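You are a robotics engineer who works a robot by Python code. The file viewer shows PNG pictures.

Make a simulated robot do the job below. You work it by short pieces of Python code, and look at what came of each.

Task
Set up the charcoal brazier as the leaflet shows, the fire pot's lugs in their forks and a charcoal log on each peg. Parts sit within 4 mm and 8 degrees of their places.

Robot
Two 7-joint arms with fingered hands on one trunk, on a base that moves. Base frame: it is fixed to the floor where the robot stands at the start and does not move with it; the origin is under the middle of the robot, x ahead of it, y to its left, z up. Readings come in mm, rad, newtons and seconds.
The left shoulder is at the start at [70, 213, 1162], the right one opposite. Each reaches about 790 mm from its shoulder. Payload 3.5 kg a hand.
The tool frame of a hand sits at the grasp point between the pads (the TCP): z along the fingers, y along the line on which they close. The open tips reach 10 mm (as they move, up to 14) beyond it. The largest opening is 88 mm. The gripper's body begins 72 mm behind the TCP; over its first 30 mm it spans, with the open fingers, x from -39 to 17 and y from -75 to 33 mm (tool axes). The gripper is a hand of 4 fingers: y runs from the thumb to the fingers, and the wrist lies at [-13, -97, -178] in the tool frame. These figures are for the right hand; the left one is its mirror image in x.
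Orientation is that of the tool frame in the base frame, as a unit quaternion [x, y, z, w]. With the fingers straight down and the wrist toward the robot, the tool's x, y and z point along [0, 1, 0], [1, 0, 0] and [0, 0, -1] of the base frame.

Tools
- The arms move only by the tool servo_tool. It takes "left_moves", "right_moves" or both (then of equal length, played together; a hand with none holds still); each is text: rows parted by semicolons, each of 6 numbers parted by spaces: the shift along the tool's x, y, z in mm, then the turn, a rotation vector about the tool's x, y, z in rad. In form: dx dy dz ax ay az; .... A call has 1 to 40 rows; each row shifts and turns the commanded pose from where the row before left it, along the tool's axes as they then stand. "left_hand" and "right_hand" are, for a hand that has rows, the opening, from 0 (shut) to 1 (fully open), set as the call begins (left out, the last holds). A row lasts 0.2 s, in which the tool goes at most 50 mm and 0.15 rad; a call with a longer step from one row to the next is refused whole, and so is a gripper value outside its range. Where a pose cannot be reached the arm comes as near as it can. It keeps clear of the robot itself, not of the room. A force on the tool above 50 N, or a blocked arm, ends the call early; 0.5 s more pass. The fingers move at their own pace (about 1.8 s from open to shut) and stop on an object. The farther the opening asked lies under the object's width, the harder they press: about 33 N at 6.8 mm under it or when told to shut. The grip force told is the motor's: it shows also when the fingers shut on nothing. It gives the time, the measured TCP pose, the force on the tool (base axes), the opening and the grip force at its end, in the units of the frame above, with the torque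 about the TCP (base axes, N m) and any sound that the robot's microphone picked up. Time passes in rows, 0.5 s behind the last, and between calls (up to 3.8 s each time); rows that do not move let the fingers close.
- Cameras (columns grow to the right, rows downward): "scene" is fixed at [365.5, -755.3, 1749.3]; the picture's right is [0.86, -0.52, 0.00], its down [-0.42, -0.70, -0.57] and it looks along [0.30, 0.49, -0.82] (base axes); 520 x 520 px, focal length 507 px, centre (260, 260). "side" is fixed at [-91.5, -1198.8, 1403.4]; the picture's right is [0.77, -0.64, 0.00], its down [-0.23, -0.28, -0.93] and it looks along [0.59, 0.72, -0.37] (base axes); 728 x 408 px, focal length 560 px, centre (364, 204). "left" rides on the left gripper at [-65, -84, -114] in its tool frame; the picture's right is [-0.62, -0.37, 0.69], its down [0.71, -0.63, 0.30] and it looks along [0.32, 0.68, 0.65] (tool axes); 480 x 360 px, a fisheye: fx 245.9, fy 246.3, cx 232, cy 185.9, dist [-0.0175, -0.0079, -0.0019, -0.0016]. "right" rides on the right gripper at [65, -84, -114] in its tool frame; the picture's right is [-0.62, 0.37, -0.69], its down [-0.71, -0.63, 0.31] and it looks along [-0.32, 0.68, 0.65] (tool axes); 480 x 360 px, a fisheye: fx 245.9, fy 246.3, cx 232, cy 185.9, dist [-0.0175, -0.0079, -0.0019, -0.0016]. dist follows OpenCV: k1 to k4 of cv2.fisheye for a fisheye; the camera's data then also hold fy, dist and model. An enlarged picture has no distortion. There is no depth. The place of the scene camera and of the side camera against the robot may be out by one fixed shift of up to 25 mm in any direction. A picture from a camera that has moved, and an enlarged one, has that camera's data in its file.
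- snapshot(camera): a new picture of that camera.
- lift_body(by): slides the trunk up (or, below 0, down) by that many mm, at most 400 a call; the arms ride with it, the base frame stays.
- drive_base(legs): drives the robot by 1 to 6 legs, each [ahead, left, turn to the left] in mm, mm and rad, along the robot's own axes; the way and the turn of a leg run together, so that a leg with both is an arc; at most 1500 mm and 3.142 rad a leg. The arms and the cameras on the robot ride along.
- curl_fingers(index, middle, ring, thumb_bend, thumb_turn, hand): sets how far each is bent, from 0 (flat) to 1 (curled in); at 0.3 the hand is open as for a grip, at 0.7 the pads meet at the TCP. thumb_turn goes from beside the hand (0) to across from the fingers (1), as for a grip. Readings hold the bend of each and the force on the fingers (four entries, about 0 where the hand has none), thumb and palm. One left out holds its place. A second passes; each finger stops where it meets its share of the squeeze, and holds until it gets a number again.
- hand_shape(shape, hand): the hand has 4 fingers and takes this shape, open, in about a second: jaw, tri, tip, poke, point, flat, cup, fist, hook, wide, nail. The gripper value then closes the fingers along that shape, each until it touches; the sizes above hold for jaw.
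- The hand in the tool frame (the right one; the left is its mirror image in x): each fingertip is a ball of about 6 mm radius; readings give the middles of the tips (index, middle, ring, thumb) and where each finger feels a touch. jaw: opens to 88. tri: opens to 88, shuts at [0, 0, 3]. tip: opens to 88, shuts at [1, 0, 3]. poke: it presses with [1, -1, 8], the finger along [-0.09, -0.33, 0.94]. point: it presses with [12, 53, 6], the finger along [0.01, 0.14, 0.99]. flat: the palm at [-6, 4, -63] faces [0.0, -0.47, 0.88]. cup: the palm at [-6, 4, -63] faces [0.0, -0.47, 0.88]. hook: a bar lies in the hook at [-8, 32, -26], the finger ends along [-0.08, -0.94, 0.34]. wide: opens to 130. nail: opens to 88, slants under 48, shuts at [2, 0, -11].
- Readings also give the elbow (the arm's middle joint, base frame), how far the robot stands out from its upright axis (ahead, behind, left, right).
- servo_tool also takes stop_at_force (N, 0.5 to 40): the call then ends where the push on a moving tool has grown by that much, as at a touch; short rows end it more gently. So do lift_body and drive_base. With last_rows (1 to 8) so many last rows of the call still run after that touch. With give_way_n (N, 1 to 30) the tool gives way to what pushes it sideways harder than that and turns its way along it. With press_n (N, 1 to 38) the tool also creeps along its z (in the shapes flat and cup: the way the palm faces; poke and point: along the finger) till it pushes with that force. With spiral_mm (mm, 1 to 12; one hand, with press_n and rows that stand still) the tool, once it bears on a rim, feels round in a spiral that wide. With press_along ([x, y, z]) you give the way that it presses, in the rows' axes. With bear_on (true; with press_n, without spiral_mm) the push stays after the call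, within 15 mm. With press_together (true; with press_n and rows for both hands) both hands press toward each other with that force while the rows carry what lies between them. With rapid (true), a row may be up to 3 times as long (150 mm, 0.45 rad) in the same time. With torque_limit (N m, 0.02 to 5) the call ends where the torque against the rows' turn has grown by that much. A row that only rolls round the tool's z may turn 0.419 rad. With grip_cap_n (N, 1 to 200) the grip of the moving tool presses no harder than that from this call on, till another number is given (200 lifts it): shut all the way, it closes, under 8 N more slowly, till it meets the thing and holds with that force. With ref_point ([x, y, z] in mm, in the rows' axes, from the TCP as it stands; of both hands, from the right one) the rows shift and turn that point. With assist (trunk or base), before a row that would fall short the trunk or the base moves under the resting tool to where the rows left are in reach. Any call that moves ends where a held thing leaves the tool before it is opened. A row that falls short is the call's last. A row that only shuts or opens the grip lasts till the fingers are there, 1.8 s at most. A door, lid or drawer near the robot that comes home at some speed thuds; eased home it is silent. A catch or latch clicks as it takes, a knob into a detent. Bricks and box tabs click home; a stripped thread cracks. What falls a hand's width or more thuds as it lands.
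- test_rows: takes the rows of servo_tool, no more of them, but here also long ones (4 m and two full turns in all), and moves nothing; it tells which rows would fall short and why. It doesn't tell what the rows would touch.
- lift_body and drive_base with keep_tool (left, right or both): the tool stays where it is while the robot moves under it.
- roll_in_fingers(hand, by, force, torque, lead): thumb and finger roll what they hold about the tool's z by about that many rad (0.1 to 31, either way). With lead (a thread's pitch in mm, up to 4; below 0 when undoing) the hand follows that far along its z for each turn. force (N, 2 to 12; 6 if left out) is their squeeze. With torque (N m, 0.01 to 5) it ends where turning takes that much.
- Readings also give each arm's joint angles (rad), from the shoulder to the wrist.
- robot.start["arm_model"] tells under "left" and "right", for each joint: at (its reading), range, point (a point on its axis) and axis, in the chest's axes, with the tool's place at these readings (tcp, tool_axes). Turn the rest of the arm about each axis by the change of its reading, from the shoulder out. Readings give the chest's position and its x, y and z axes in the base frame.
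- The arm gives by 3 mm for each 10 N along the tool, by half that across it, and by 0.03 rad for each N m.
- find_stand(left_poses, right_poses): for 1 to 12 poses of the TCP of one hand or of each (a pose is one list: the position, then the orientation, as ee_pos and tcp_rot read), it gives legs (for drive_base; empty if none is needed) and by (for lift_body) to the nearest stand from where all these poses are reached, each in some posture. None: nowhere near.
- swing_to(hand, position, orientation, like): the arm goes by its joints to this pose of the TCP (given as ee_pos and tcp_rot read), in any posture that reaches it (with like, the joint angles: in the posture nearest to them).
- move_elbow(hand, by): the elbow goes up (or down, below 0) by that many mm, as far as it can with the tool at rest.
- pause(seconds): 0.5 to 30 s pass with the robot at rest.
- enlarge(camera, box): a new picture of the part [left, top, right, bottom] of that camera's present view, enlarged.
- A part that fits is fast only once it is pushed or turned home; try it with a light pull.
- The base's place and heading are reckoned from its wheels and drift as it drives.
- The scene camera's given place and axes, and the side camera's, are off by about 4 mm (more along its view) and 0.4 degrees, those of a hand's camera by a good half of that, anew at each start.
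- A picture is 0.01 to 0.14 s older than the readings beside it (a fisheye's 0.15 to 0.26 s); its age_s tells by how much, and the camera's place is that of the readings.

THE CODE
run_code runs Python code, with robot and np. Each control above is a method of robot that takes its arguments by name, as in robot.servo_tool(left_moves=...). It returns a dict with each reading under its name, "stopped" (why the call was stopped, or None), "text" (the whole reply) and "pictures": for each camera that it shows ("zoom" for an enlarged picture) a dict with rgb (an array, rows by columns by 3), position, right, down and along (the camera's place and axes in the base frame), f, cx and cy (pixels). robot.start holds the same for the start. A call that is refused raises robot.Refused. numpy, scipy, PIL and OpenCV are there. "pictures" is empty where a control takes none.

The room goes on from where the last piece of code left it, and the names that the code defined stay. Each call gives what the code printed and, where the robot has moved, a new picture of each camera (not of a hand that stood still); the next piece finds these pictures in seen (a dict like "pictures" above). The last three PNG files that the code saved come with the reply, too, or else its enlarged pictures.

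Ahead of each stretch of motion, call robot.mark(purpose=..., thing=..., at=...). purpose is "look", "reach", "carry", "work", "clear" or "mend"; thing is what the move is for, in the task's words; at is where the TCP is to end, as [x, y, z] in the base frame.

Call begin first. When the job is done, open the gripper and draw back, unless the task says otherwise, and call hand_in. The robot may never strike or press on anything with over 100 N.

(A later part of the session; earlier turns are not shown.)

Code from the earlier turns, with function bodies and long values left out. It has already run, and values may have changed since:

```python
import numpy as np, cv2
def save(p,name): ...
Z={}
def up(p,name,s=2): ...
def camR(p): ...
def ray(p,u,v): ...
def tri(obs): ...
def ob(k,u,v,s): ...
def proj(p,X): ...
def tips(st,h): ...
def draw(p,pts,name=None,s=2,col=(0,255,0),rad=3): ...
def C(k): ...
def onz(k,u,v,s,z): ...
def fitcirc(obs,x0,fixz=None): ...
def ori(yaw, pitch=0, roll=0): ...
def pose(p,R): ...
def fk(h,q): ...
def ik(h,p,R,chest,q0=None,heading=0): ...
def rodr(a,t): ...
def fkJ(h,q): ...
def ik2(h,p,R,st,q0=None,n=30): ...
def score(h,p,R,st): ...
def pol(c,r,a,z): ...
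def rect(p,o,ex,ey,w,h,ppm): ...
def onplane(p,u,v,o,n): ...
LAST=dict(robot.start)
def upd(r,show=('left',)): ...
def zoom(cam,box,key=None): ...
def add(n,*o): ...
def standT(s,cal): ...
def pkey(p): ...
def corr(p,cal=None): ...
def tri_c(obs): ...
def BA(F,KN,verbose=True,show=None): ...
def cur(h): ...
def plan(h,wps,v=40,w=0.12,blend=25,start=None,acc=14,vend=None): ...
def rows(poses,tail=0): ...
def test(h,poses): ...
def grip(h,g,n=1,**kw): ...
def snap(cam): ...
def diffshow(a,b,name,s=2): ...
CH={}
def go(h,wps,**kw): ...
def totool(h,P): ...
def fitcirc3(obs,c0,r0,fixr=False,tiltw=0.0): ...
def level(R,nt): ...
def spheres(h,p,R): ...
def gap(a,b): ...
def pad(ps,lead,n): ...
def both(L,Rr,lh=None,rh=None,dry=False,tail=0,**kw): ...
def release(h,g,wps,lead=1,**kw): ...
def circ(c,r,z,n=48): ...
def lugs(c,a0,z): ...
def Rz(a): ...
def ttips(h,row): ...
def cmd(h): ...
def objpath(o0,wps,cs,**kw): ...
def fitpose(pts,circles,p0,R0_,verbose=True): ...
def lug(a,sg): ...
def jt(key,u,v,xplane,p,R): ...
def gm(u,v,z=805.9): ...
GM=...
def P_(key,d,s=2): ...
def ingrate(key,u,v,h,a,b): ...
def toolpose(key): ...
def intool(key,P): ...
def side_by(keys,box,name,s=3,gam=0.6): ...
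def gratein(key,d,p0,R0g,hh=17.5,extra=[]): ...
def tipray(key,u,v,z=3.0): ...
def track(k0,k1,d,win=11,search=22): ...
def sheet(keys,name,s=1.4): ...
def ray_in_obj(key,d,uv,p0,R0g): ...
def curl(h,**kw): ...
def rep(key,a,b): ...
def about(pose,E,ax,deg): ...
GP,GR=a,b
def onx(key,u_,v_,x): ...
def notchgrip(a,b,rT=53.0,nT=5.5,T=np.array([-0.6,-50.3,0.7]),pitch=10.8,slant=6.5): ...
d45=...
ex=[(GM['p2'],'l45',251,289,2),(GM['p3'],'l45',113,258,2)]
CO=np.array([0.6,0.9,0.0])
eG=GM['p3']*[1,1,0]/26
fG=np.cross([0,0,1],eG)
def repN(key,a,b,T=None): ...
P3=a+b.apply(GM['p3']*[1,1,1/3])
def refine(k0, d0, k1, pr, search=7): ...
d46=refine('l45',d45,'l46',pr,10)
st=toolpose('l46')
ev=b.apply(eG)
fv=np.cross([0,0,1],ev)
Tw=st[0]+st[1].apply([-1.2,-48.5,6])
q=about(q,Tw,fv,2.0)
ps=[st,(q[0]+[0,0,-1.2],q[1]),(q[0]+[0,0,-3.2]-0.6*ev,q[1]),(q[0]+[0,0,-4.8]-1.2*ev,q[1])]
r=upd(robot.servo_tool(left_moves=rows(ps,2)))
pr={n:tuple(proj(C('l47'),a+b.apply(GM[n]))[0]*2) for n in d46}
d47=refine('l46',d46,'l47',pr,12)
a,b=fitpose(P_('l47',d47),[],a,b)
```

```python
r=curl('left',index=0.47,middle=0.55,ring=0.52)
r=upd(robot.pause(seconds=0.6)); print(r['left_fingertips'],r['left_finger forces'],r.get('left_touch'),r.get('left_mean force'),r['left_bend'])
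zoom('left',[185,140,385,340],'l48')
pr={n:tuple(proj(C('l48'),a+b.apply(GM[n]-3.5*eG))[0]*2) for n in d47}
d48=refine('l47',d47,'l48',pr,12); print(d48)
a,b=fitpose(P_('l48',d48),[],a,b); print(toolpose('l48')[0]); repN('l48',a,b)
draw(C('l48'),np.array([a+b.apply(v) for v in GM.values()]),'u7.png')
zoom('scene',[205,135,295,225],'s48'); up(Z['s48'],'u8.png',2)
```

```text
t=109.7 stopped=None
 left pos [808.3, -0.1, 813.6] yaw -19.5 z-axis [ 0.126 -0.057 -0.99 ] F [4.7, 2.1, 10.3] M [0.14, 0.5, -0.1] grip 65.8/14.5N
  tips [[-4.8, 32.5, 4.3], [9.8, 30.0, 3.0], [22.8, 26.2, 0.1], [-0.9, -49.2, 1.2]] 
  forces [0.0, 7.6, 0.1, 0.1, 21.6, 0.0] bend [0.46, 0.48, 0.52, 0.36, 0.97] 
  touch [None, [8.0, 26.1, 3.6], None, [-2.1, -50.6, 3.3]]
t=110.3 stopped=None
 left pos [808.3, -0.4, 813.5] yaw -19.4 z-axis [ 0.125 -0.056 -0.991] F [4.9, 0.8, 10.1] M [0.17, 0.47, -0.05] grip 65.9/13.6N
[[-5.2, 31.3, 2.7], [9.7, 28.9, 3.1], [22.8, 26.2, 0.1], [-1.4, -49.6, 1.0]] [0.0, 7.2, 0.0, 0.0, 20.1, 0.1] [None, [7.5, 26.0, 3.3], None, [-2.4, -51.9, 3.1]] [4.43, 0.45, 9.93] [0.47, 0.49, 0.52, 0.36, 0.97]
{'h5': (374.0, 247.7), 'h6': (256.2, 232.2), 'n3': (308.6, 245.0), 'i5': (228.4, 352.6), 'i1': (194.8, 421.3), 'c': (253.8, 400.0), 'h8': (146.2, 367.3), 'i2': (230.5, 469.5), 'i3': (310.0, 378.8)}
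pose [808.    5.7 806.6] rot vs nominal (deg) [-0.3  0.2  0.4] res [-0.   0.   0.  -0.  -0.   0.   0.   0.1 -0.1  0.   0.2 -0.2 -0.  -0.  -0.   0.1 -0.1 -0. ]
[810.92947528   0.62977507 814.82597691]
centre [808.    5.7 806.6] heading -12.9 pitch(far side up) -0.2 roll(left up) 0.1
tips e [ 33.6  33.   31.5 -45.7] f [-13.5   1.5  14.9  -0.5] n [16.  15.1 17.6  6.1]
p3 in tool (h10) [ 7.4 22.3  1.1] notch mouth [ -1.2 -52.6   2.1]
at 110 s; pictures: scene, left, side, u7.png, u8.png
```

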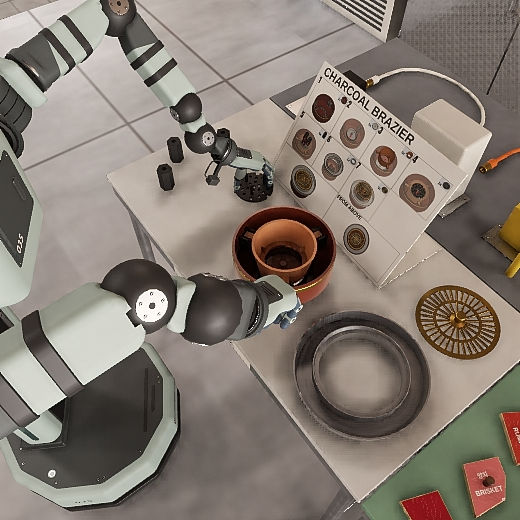

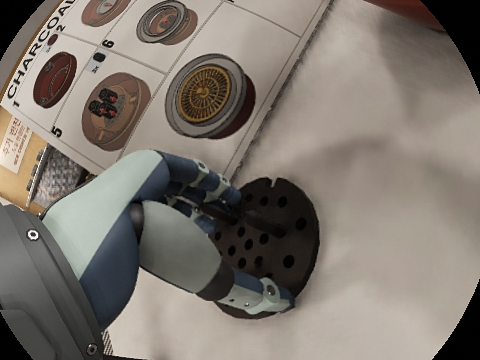

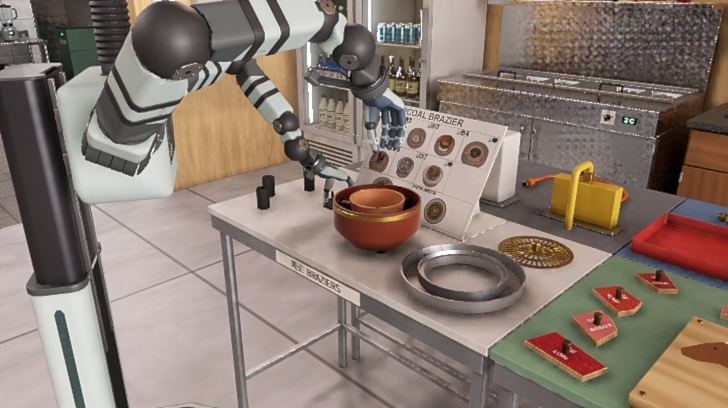

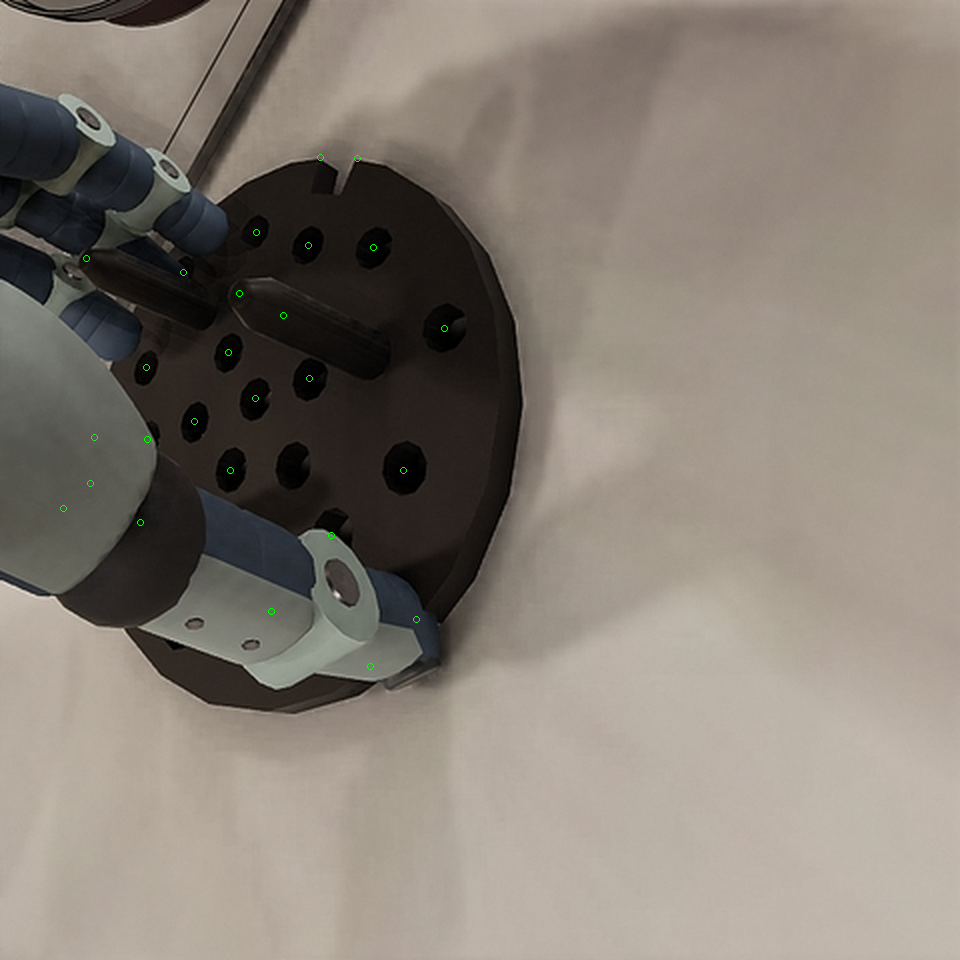

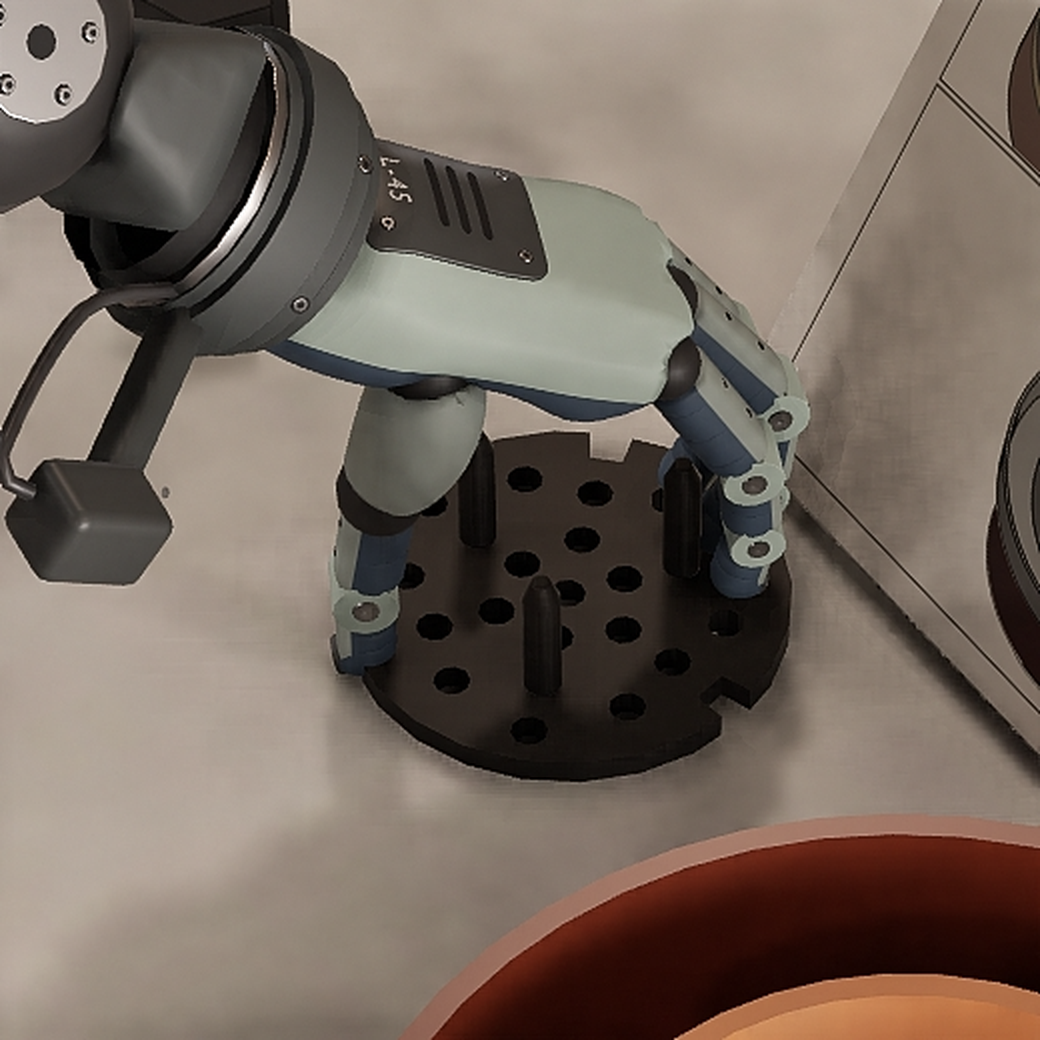

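```python
st=toolpose('l48')
robot.mark(purpose='carry',thing='grate',at=[808,0,826])
ps=[(st[0]+np.array([0,0,z]),st[1]) for z in (0,1.5,3.5,6,9,12,15,17)]
r=upd(robot.servo_tool(left_moves=rows(ps,2))); print(r['left_fingertips'],r['left_finger forces'],r.get('left_touch'),r.get('left_mean force'))
zoom('left',[185,140,385,340],'l49'); up(Z['l49'],'v1.png',2)
zoom('scene',[205,135,295,225],'s49'); up(Z['s49'],'v2.png',2)
d49=refine('l48',d48,'l49',d48,14); print(d49)
a,b=fitpose(P_('l49',d49),[],a+[0,0,12],b); print(toolpose('l49')[0]); repN('l49',a,b)
```

```text
t=112.8 stopped=None
 left pos [806.5, 0.8, 825.8] yaw -19.4 z-axis [ 0.132 -0.058 -0.99 ] F [1.0, 0.4, 0.1] M [-0.03, 0.02, 0.01] grip 62.6/0.3N
[[-5.2, 31.3, 2.7], [10.3, 18.5, 1.0], [22.8, 26.2, 0.1], [0.3, -45.9, 1.8]] [0.1, 1.0, 0.1, 0.1, 0.1, 0.0] [None, [5.7, 14.4, -0.1], None, None] [1.02, 0.12, -0.23]
{'i1': (211.3, 403.4), 'i2': (214.1, 476.1), 'i3': (301.1, 395.4)}
pose [781.   -0.9 839.1] rot vs nominal (deg) [ -6.7  17.4 -18.9] res [-0.  0.  0. -0.  0. -0.]
[806.70501953   1.01706053 825.62361439]
centre [781.   -0.9 839.1] heading -33.5 pitch(far side up) -13.5 roll(left up) -12.5
tips e [ 52.6  36.9  40.6 -18.4] f [16.8 29.4 42.4 10.3] n [ 10.6   9.2  15.1 -19.5]
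p3 in tool (h10) [-14.4   7.1 -16.1] notch mouth [  1.1 -64.7 -33.4]
at 113 s; pictures: scene, left, side, v1.png, v2.png
```

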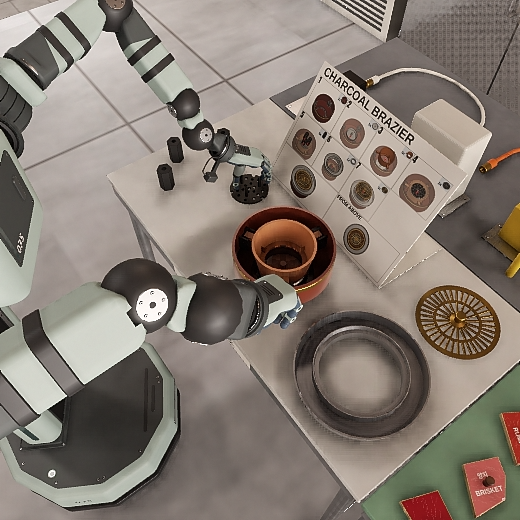

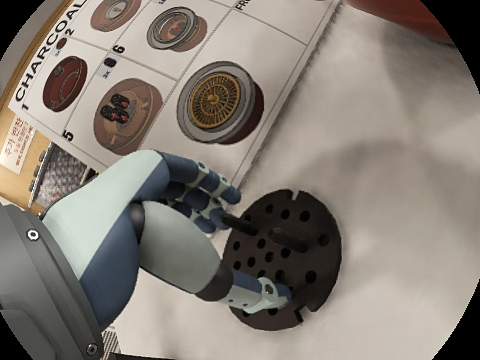

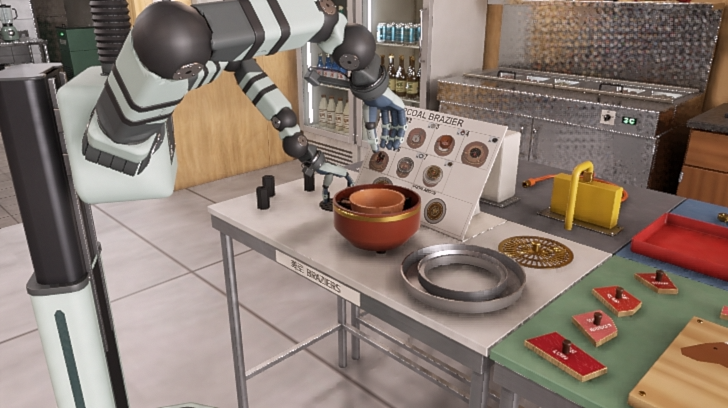

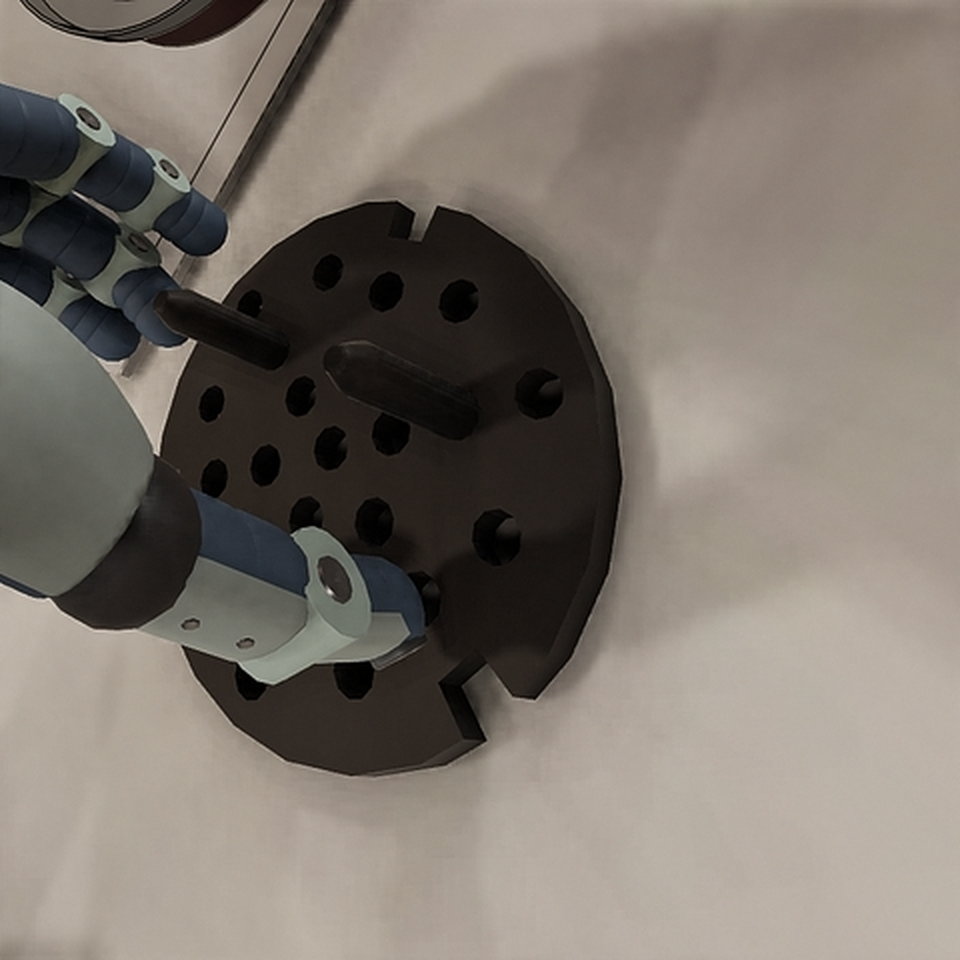

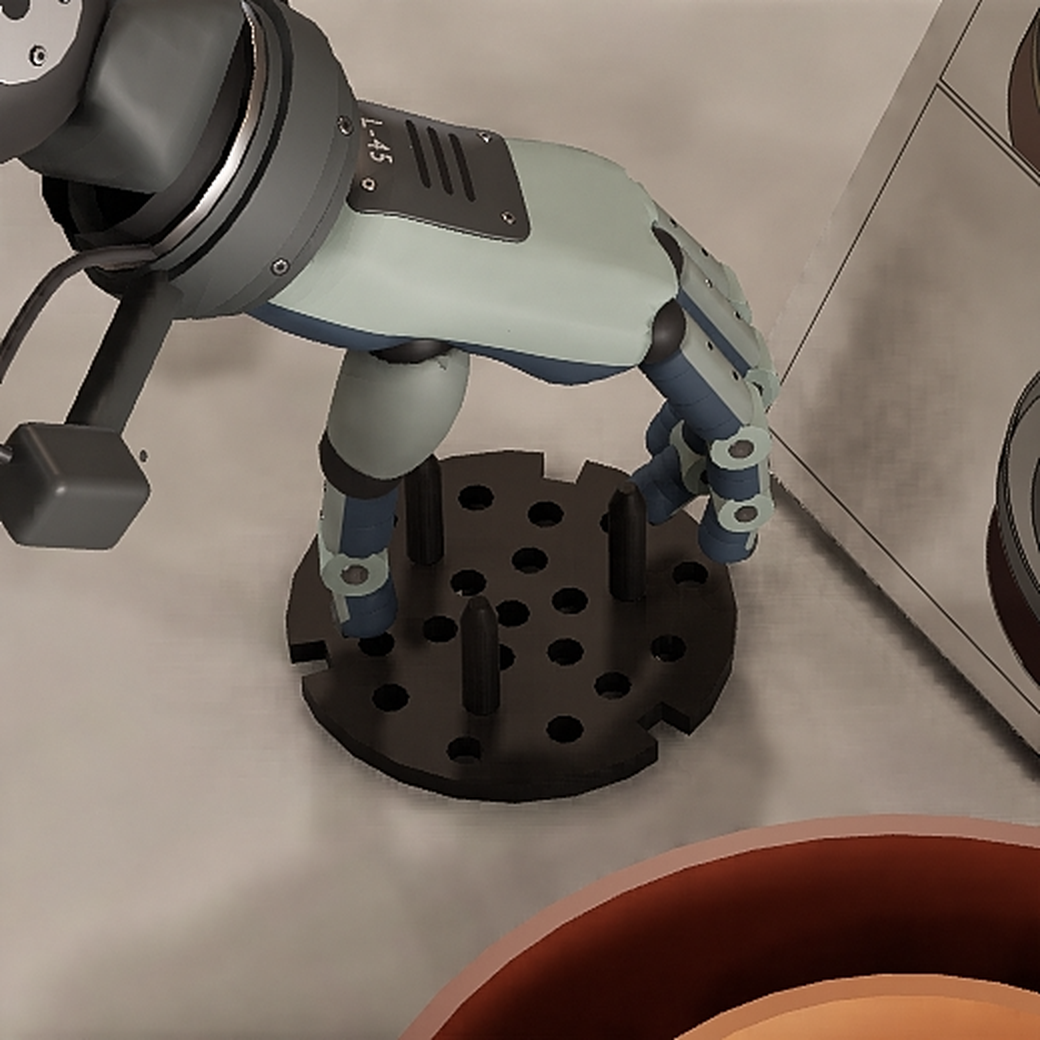

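```python
d49=dict(h4=(540,393),h5=(459,301),h6=(328,272),n3=(387,291),i5=(301,396),i1=(265,465),c=(331,448),h3=(497,537),h8=(211,403),n1=(214,477))
ex=[(GM['p2'],'l49',337,362,2),(GM['p3'],'l49',163,303,2)]
a,b=fitpose(P_('l49',d49)+ex,[],np.array([797,7,805.5]),GR); GP,GR=a,b; print(toolpose('l49')[0],b.as_euler('zyx',degrees=True))
p2=GP+GR.apply(GM['p2']*[1,1,0.48]); yw=b.as_euler('zyx',degrees=True)[0]; Rg=ori(yw-90); print(p2)
st=toolpose('l49'); pre=p2-Rg.apply([2,0,3]); pre[2]=856
robot.mark(purpose='mend',thing='grate',at=pre.round().tolist())
r=go('left',[(st[0]+[0,0,27],st[1]),(pre,Rg)],start=st,v=18,w=0.12,acc=10,blend=12)
r=upd(robot.hand_shape(shape='tri',hand='left')); print(r['left_fingertips'],r['left_bend'])
CH['left']=(pre,Rg)
```

```text
pose [794.    6.4 804.6] rot vs nominal (deg) [-0.4 -0.4 -1.6] res [-0.2  0.1 -0.1  0.  -0.  -0.  -0.2  0.   0.   0.1  0.1 -0.1  0.1 -0.1  0.   0.2  0.  -0.1  0.1  0.3  0.2 -0.1 -0.2 -0.2]
[806.70501953   1.01706053 825.62361439] [45.21657634 -0.71033533 -0.16130768]
[775.48165956 -12.05349311 819.05236178]
t=114.9 stopped=None
 left pos [773.2, -14.0, 854.9] yaw -44.5 z-axis [-0.004 -0.002 -1.   ] F [0.0, 0.6, 0.4] M [-0.02, 0.0, 0.02] grip 62.6/0.0N
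  rows 8 err [-0.9 -0.5 -1.1] [-0.09  0.21  0.32]
  > left joints allow a turn about the tool's z of: [3.665, -2.618]
  vs chain [-11.2  21.1  -5.7] [ -1.99  -6.6  -16.82]
t=115.8 stopped=None
 left pos [773.3, -14.0, 855.2] yaw -44.5 z-axis [-0.004 -0.002 -1.   ] F [0.0, 0.3, -0.6] M [-0.02, 0.01, 0.03] grip 82.8/0.1N
[[-7.7, 48.1, 3.0], [6.8, 49.6, 3.7], [20.9, -6.1, -43.8], [0.3, -51.0, 0.5]] [0.31, 0.31, 0.93, 0.34, 0.97]
at 116 s; pictures: scene, left, side
```

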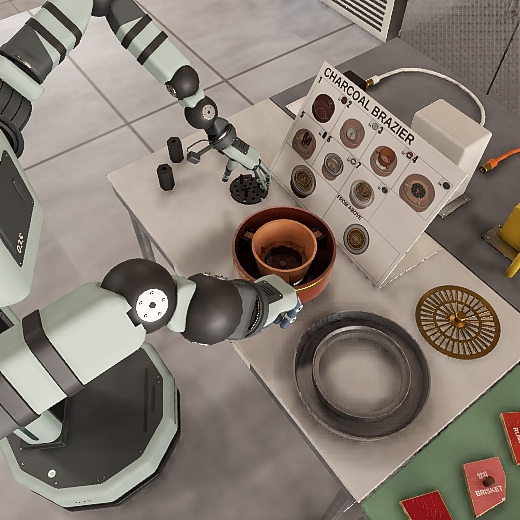

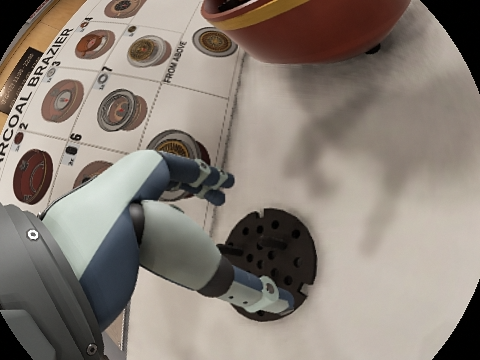

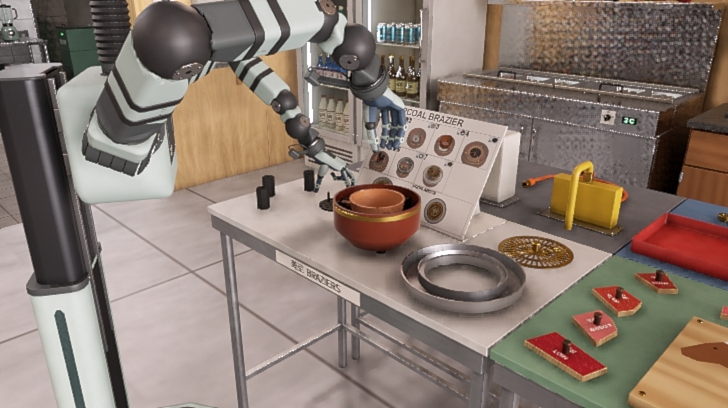

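```python
zoom('left',[185,160,365,340],'l50')
pr={n:tuple(proj(C('l50'),GP+GR.apply(GM[n]))[0]*2) for n in GM}
print({n:tuple(np.round(v).astype(int).tolist()) for n,v in pr.items()})
draw(C('l50'),np.array([GP+GR.apply(v) for v in GM.values()]),'w1.png')
st=toolpose('l50'); print(st[0])
tg=p2-Rg.apply([-0.9,0.5,3.2]); print(tg)
robot.mark(purpose='reach',thing='grate',at=tg.round().tolist())
r=go('left',[(tg,Rg)],start=st,v=7,acc=4,grip=0.25,tail=1); print(r['left_fingertips'],r['left_finger forces'])
zoom('left',[185,160,345,320],'l51')
pr={n:tuple(proj(C('l51'),GP+GR.apply(GM[n]))[0]*2) for n in GM}
print({n:tuple(np.round(v).astype(int).tolist()) for n,v in pr.items()})
draw(C('l51'),np.array([GP+GR.apply(v) for v in GM.values()]),'w2.png')
zoom('scene',[205,135,295,225],'s51'); up(Z['s51'],'w3.png',2)
```

```text
{'c': (346, 443), 'h1': (277, 608), 'h2': (445, 611), 'h3': (507, 438), 'h4': (490, 314), 'h5': (400, 275), 'h6': (280, 302), 'h7': (219, 366), 'h8': (217, 466), 'n1': (249, 530), 'n2': (470, 520), 'n3': (338, 295), 'i1': (293, 491), 'i2': (349, 515), 'i3': (390, 404), 'i4': (341, 362), 'i5': (301, 416), 'p1': (244, 591), 'p2': (340, 336), 'p3': (157, 371), 'N1+': (204, 600), 'N1-': (188, 557), 'N2+': (571, 547), 'N2-': (550, 605), 'N3+': (316, 218), 'N3-': (351, 208)}
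[773.02304096 -13.16869968 855.99810878]
[775.76075828 -11.06248156 822.25236178]
t=117.9 stopped=None
 left pos [776.3, -11.3, 821.3] yaw -44.5 z-axis [-0.004 -0.002 -1.   ] F [-0.3, 0.1, 0.3] M [-0.01, 0.0, -0.01] grip 21.4/0.1N
  rows 7 err [ 0.5 -0.2 -1. ] [-0.09  0.21  0.32]
  > left joints allow a turn about the tool's z of: [3.665, -2.443]
  vs chain [-0.6  0.  -1. ] [-0.16  0.33  0.55]
[[-6.6, 18.1, 3.0], [6.4, 17.0, 2.6], [20.7, -6.4, -47.1], [-0.2, -17.6, 2.2]] [0.1, 0.0, 0.0, 0.1, 0.1, 0.0]
{'c': (288, 510), 'h1': (190, 740), 'h2': (408, 745), 'h3': (499, 498), 'h4': (482, 325), 'h5': (367, 275), 'h6': (212, 319), 'h7': (131, 408), 'h8': (124, 545), 'n1': (160, 633), 'n2': (446, 616), 'n3': (285, 306), 'i1': (217, 577), 'i2': (289, 610), 'i3': (347, 454), 'i4': (286, 398), 'i5': (232, 474), 'p1': (114, 716), 'p2': (254, 350), 'p3': (22, 409), 'N1+': (98, 730), 'N1-': (81, 670), 'N2+': (581, 652), 'N2-': (551, 736), 'N3+': (261, 204), 'N3-': (307, 187)}
at 118 s; pictures: scene, left, side, w1.png, w2.png, w3.png
```

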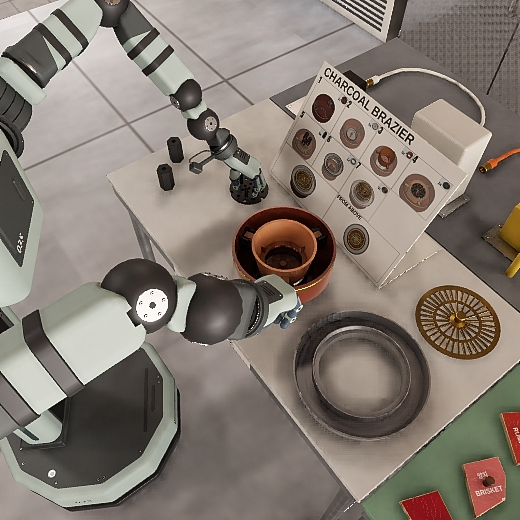

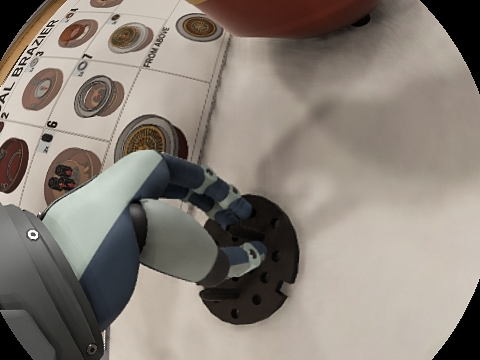

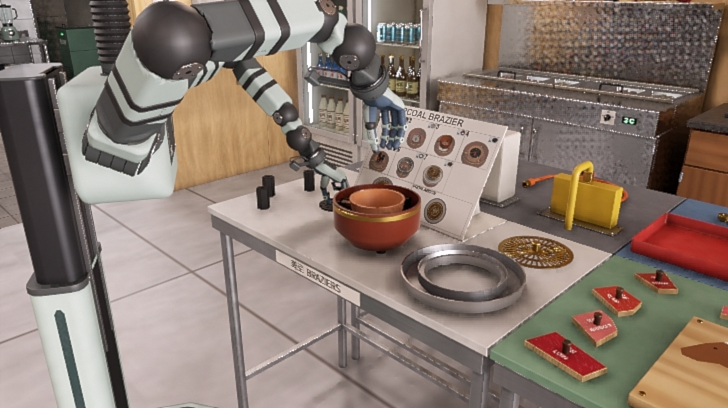

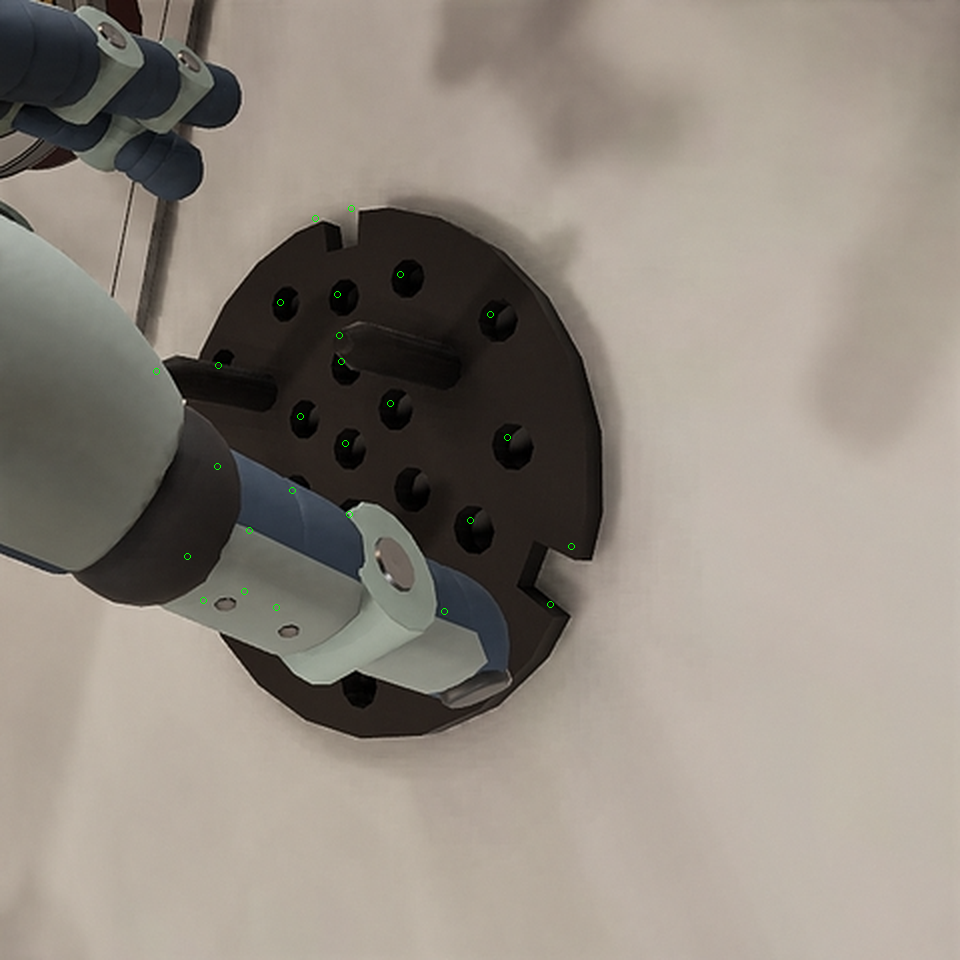

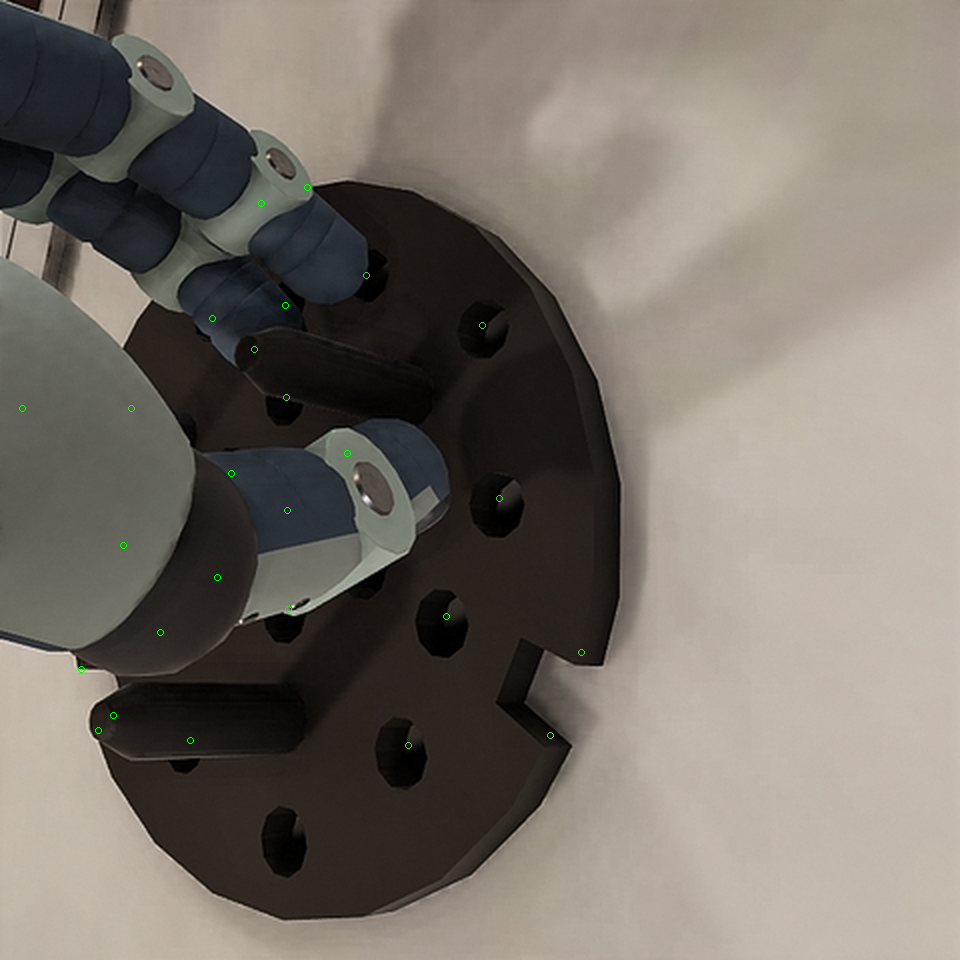

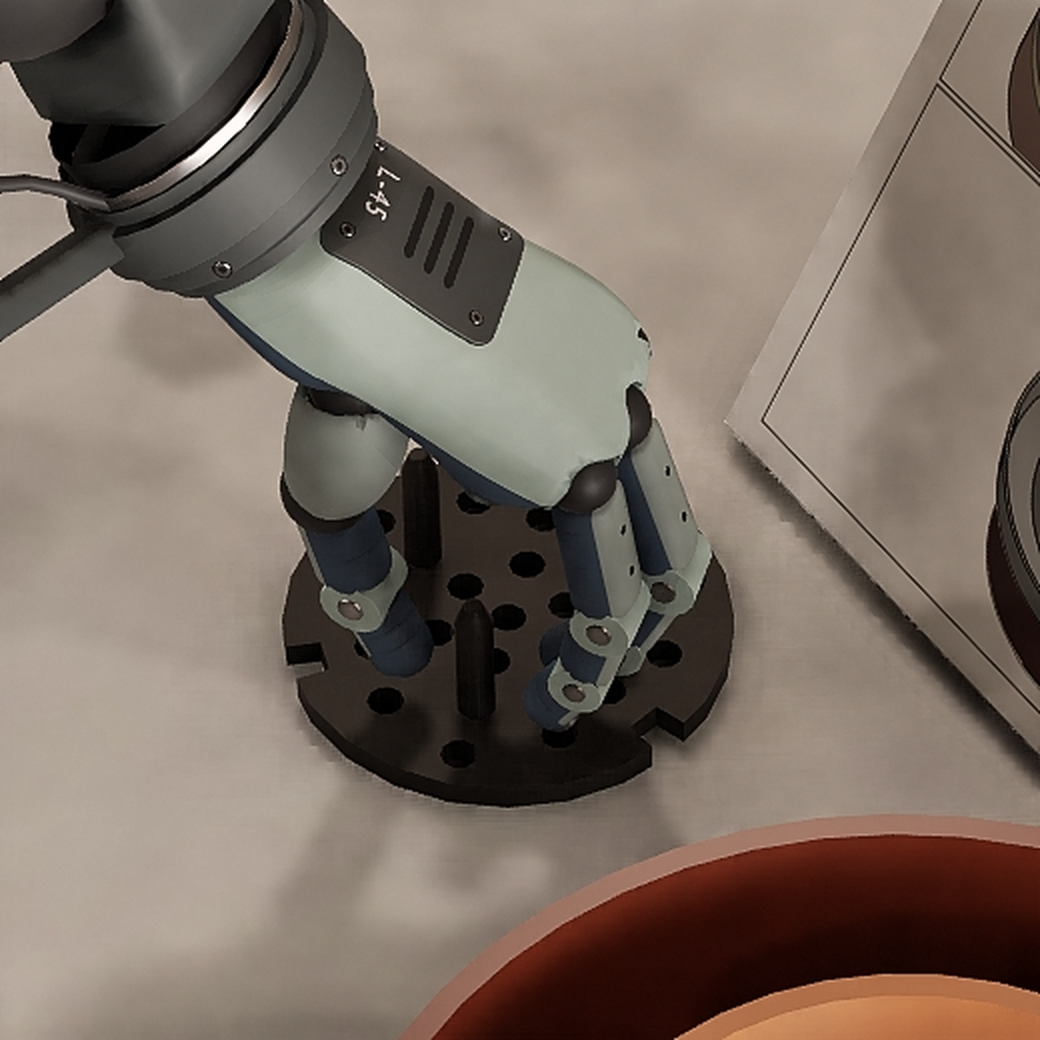

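```python
d51=dict(h4=(483,329),h3=(497,504),n2=(442,623),h2=(401,753))
ex=[(GM['p2'],'l51',248,353,2),(GM['p1'],'l51',103,720,2)]
a,b=fitpose(P_('l51',d51)+ex,[],GP,GR)
GM['h9']=b.inv().apply(onplane(C('l51'),284/2,842/2,a,b.apply([0,0,1]))-a); d51['h9']=(284,842); print(GM['h9'])
pk=intool('l51',a+b.apply(GM['p2']*[1,1,0.48]))+CO; print('peg in tool',pk.round(1))
if abs(pk[0])<1.3:
    r=grip('left',0.0,n=2,grip_cap_n=14); print(r.get('left_touch'))
    zoom('left',[185,160,345,320],'l52'); up(Z['l52'],'w4.png',2)
    zoom('scene',[205,135,295,225],'s52'); up(Z['s52'],'w5.png',2)
```

```text
pose [792.9   6.5 806.2] rot vs nominal (deg) [-0.2  0.7 -1.2] res [-0.  -0.1 -0.   0.1 -0.   0.   0.1 -0.   0.  -0.  -0.  -0. ]
[20.13906039 34.8811573   0.        ]
peg in tool [-1.2 -0.7  1.5]
t=119.8 stopped=None
 left pos [776.0, -11.4, 821.5] yaw -44.5 z-axis [-0.004  0.    -1.   ] F [-0.9, -0.2, 0.9] M [0.03, 0.02, -0.01] grip 0.0/9.4N
  tips [[-7.6, 3.5, 3.9], [8.1, 3.3, 2.5], [20.2, -5.5, -52.4], [1.1, -8.4, 2.3]] [9.3, 5.2, 0.0, 0.1, 9.5, 0.1] [0.68, 0.71, 0.99, 0.69, 1.0]
  > left joints allow a turn about the tool's z of: [3.665, -2.443]
[[-3.5, 1.4, 2.8], [4.1, 1.3, 4.0], None, [-0.6, -4.6, 2.7]]
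at 120 s; pictures: scene, left, side, w4.png, w5.png
```

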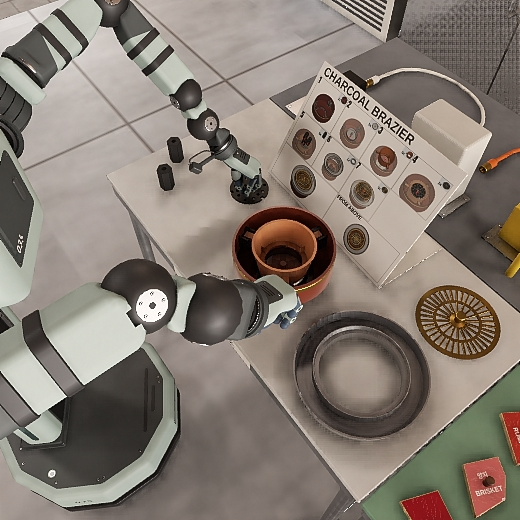

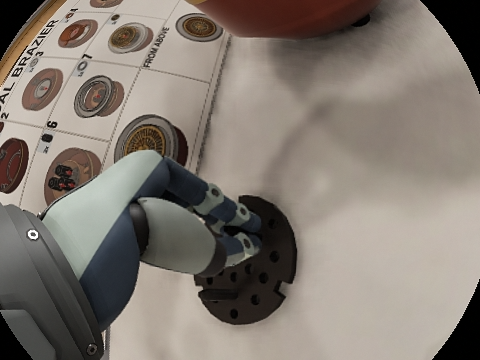

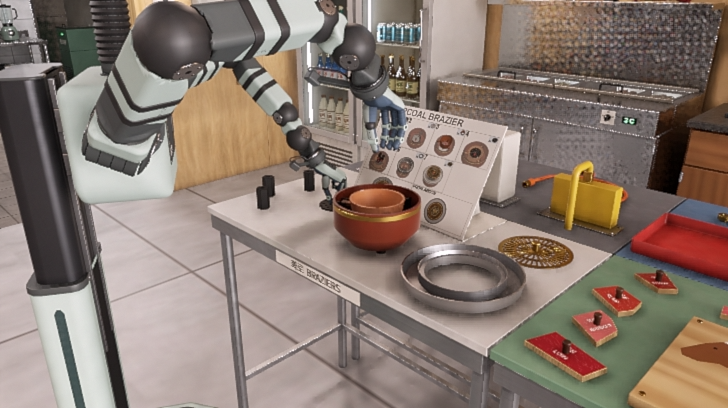

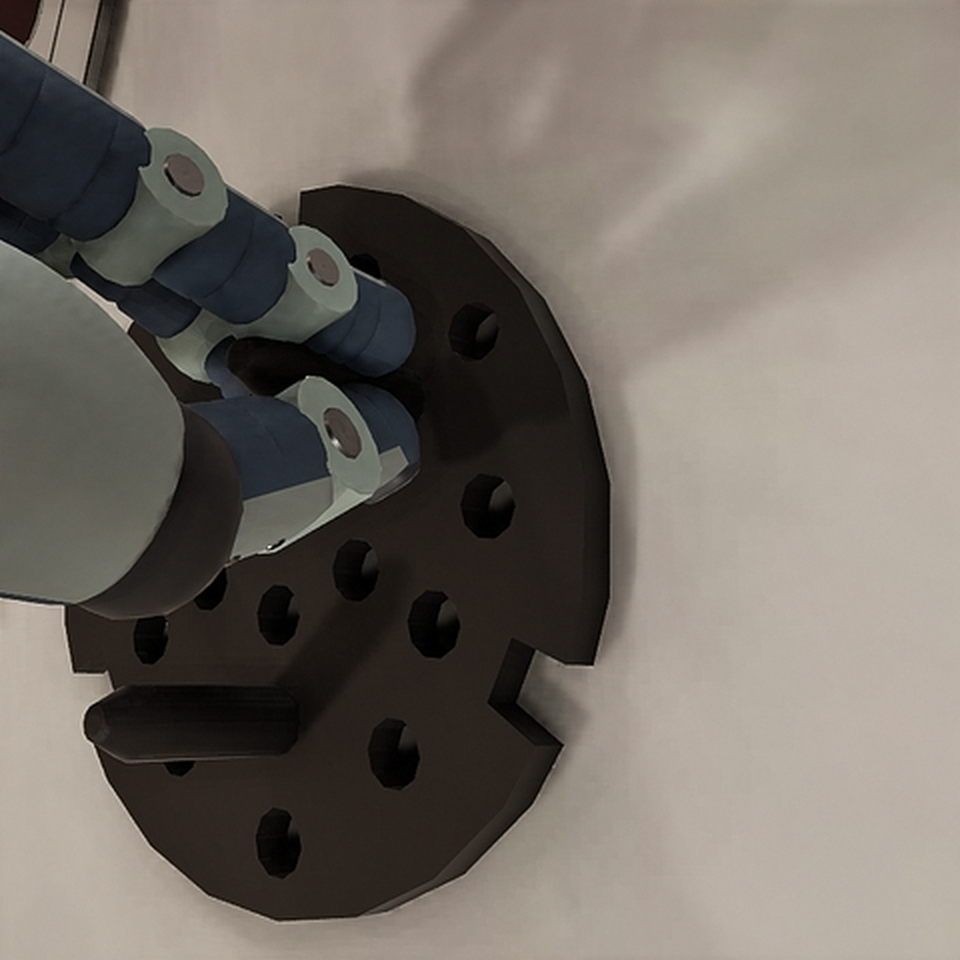

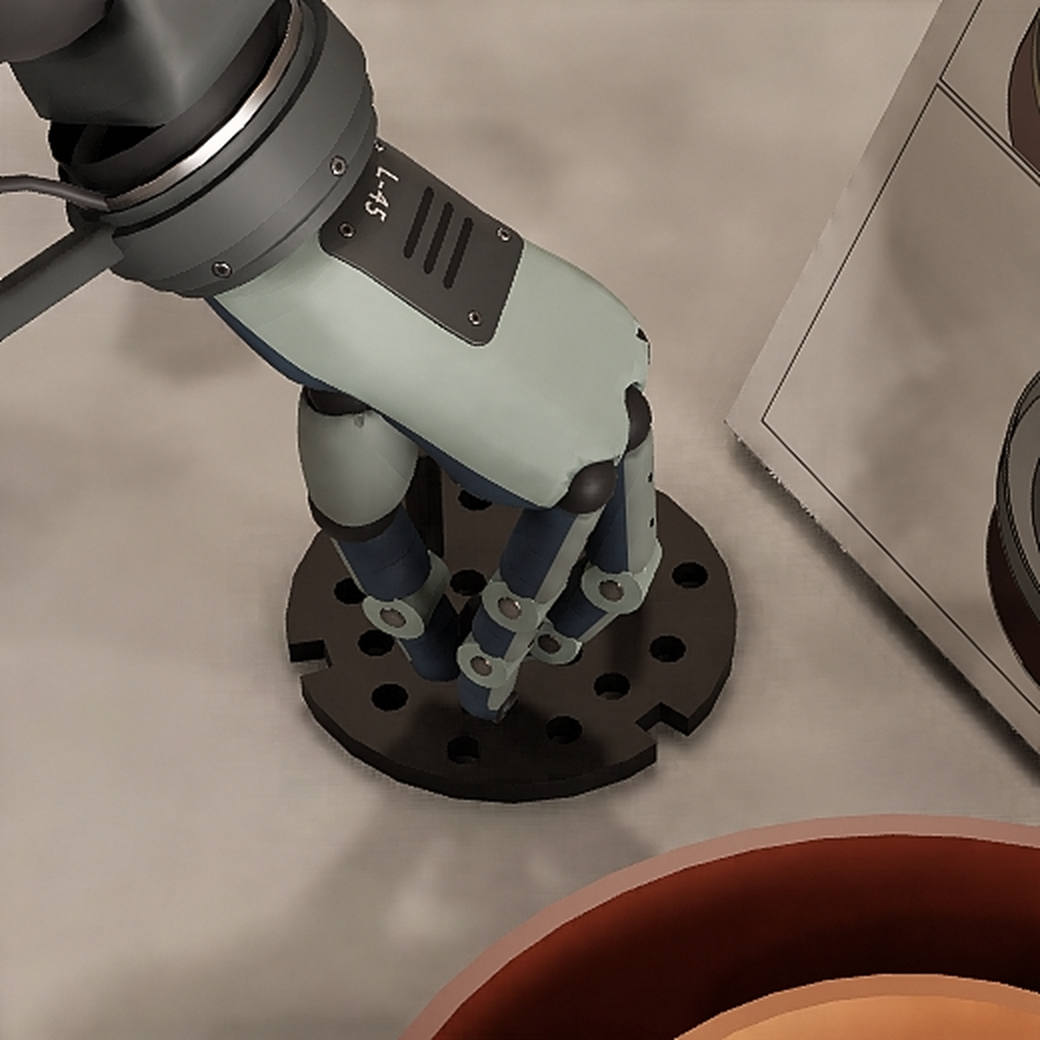

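```python
d52=dict(h4=(474,331),h3=(488,506),n2=(434,624),h2=(394,753),h9=(278,843),i2=(278,614),n1=(151,637))
a,b=fitpose(P_('l52',d52)+[(GM['p1'],'l52',96,722,2)],[],a,b)
eT=-GM['p2']*[1,1,0]/26; fT=np.cross([0,0,1],eT)
def repT(key,a,b):
    tp,tR=toolpose(key); T=np.array(LAST['left_fingertips'])[[0,1,3]]
    Wg=b.inv().apply(tp+tR.apply(T-CO)-a)-GM['p2']*[1,1,0]; ev=b.apply(eT); fv=b.apply(fT); n=b.apply([0,0,1])
    print('centre',a.round(1),'heading %.1f far side down %.1f left up %.1f'%(np.degrees(np.arctan2(ev[1],ev[0])),-np.degrees(np.arcsin(ev[2])),np.degrees(np.arcsin(fv[2]))),'lowest z %.1f'%((a-6*n)[2]-48.3*np.hypot(*n[:2])))
    print('tips (index, middle, thumb) about the peg',Wg.round(1).tolist(),'peg axis in tool',tR.inv().apply(n).round(2))
repT('l52',a,b)
st=toolpose('l52')
robot.mark(purpose='carry',thing='grate',at=[776,-11,836])
ps=[(st[0]+np.array([0,0,z]),st[1]) for z in (0,0,1.5,4,7,10,12.5,14)]
r=upd(robot.servo_tool(left_moves=rows(ps,2))); print(r['left_fingertips'],r['left_finger forces'],r.get('left_touch'),r.get('left_mean force'))
zoom('left',[185,160,345,320],'l53'); up(Z['l53'],'w6.png',2)
zoom('scene',[205,135,295,225],'s53'); up(Z['s53'],'w7.png',2)
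```

```text
pose [794.1   7.1 806.2] rot vs nominal (deg) [0.4 0.  0.7] res [-0.1 -0.  -0.  -0.  -0.  -0.   0.1  0.1  0.   0.2 -0.   0.1 -0.  -0.2  0.1 -0.1]
centre [794.1   7.1 806.2] heading 44.6 far side down 0.0 left up -0.0 lowest z 800.2
tips (index, middle, thumb) about the peg [[-7.7, -3.5, 12.5], [8.0, -3.1, 13.9], [0.8, 8.5, 14.1]] peg axis in tool [-0.  0. -1.]
t=121.9 stopped=None
 left pos [775.1, -11.5, 836.5] yaw -45.1 z-axis [-0.003  0.001 -1.   ] F [0.0, 0.6, 0.2] M [0.02, 0.01, -0.02] grip 0.0/14.3N
[[-4.9, -2.9, 1.1], [7.5, 0.7, 2.6], [21.2, -2.9, -54.5], [0.7, -1.3, 0.1]] [0.1, 0.0, 0.0, 0.0, 0.1, 0.0] None [-0.29, -0.01, -0.15]
at 122 s; pictures: scene, left, side, w6.png, w7.png
```

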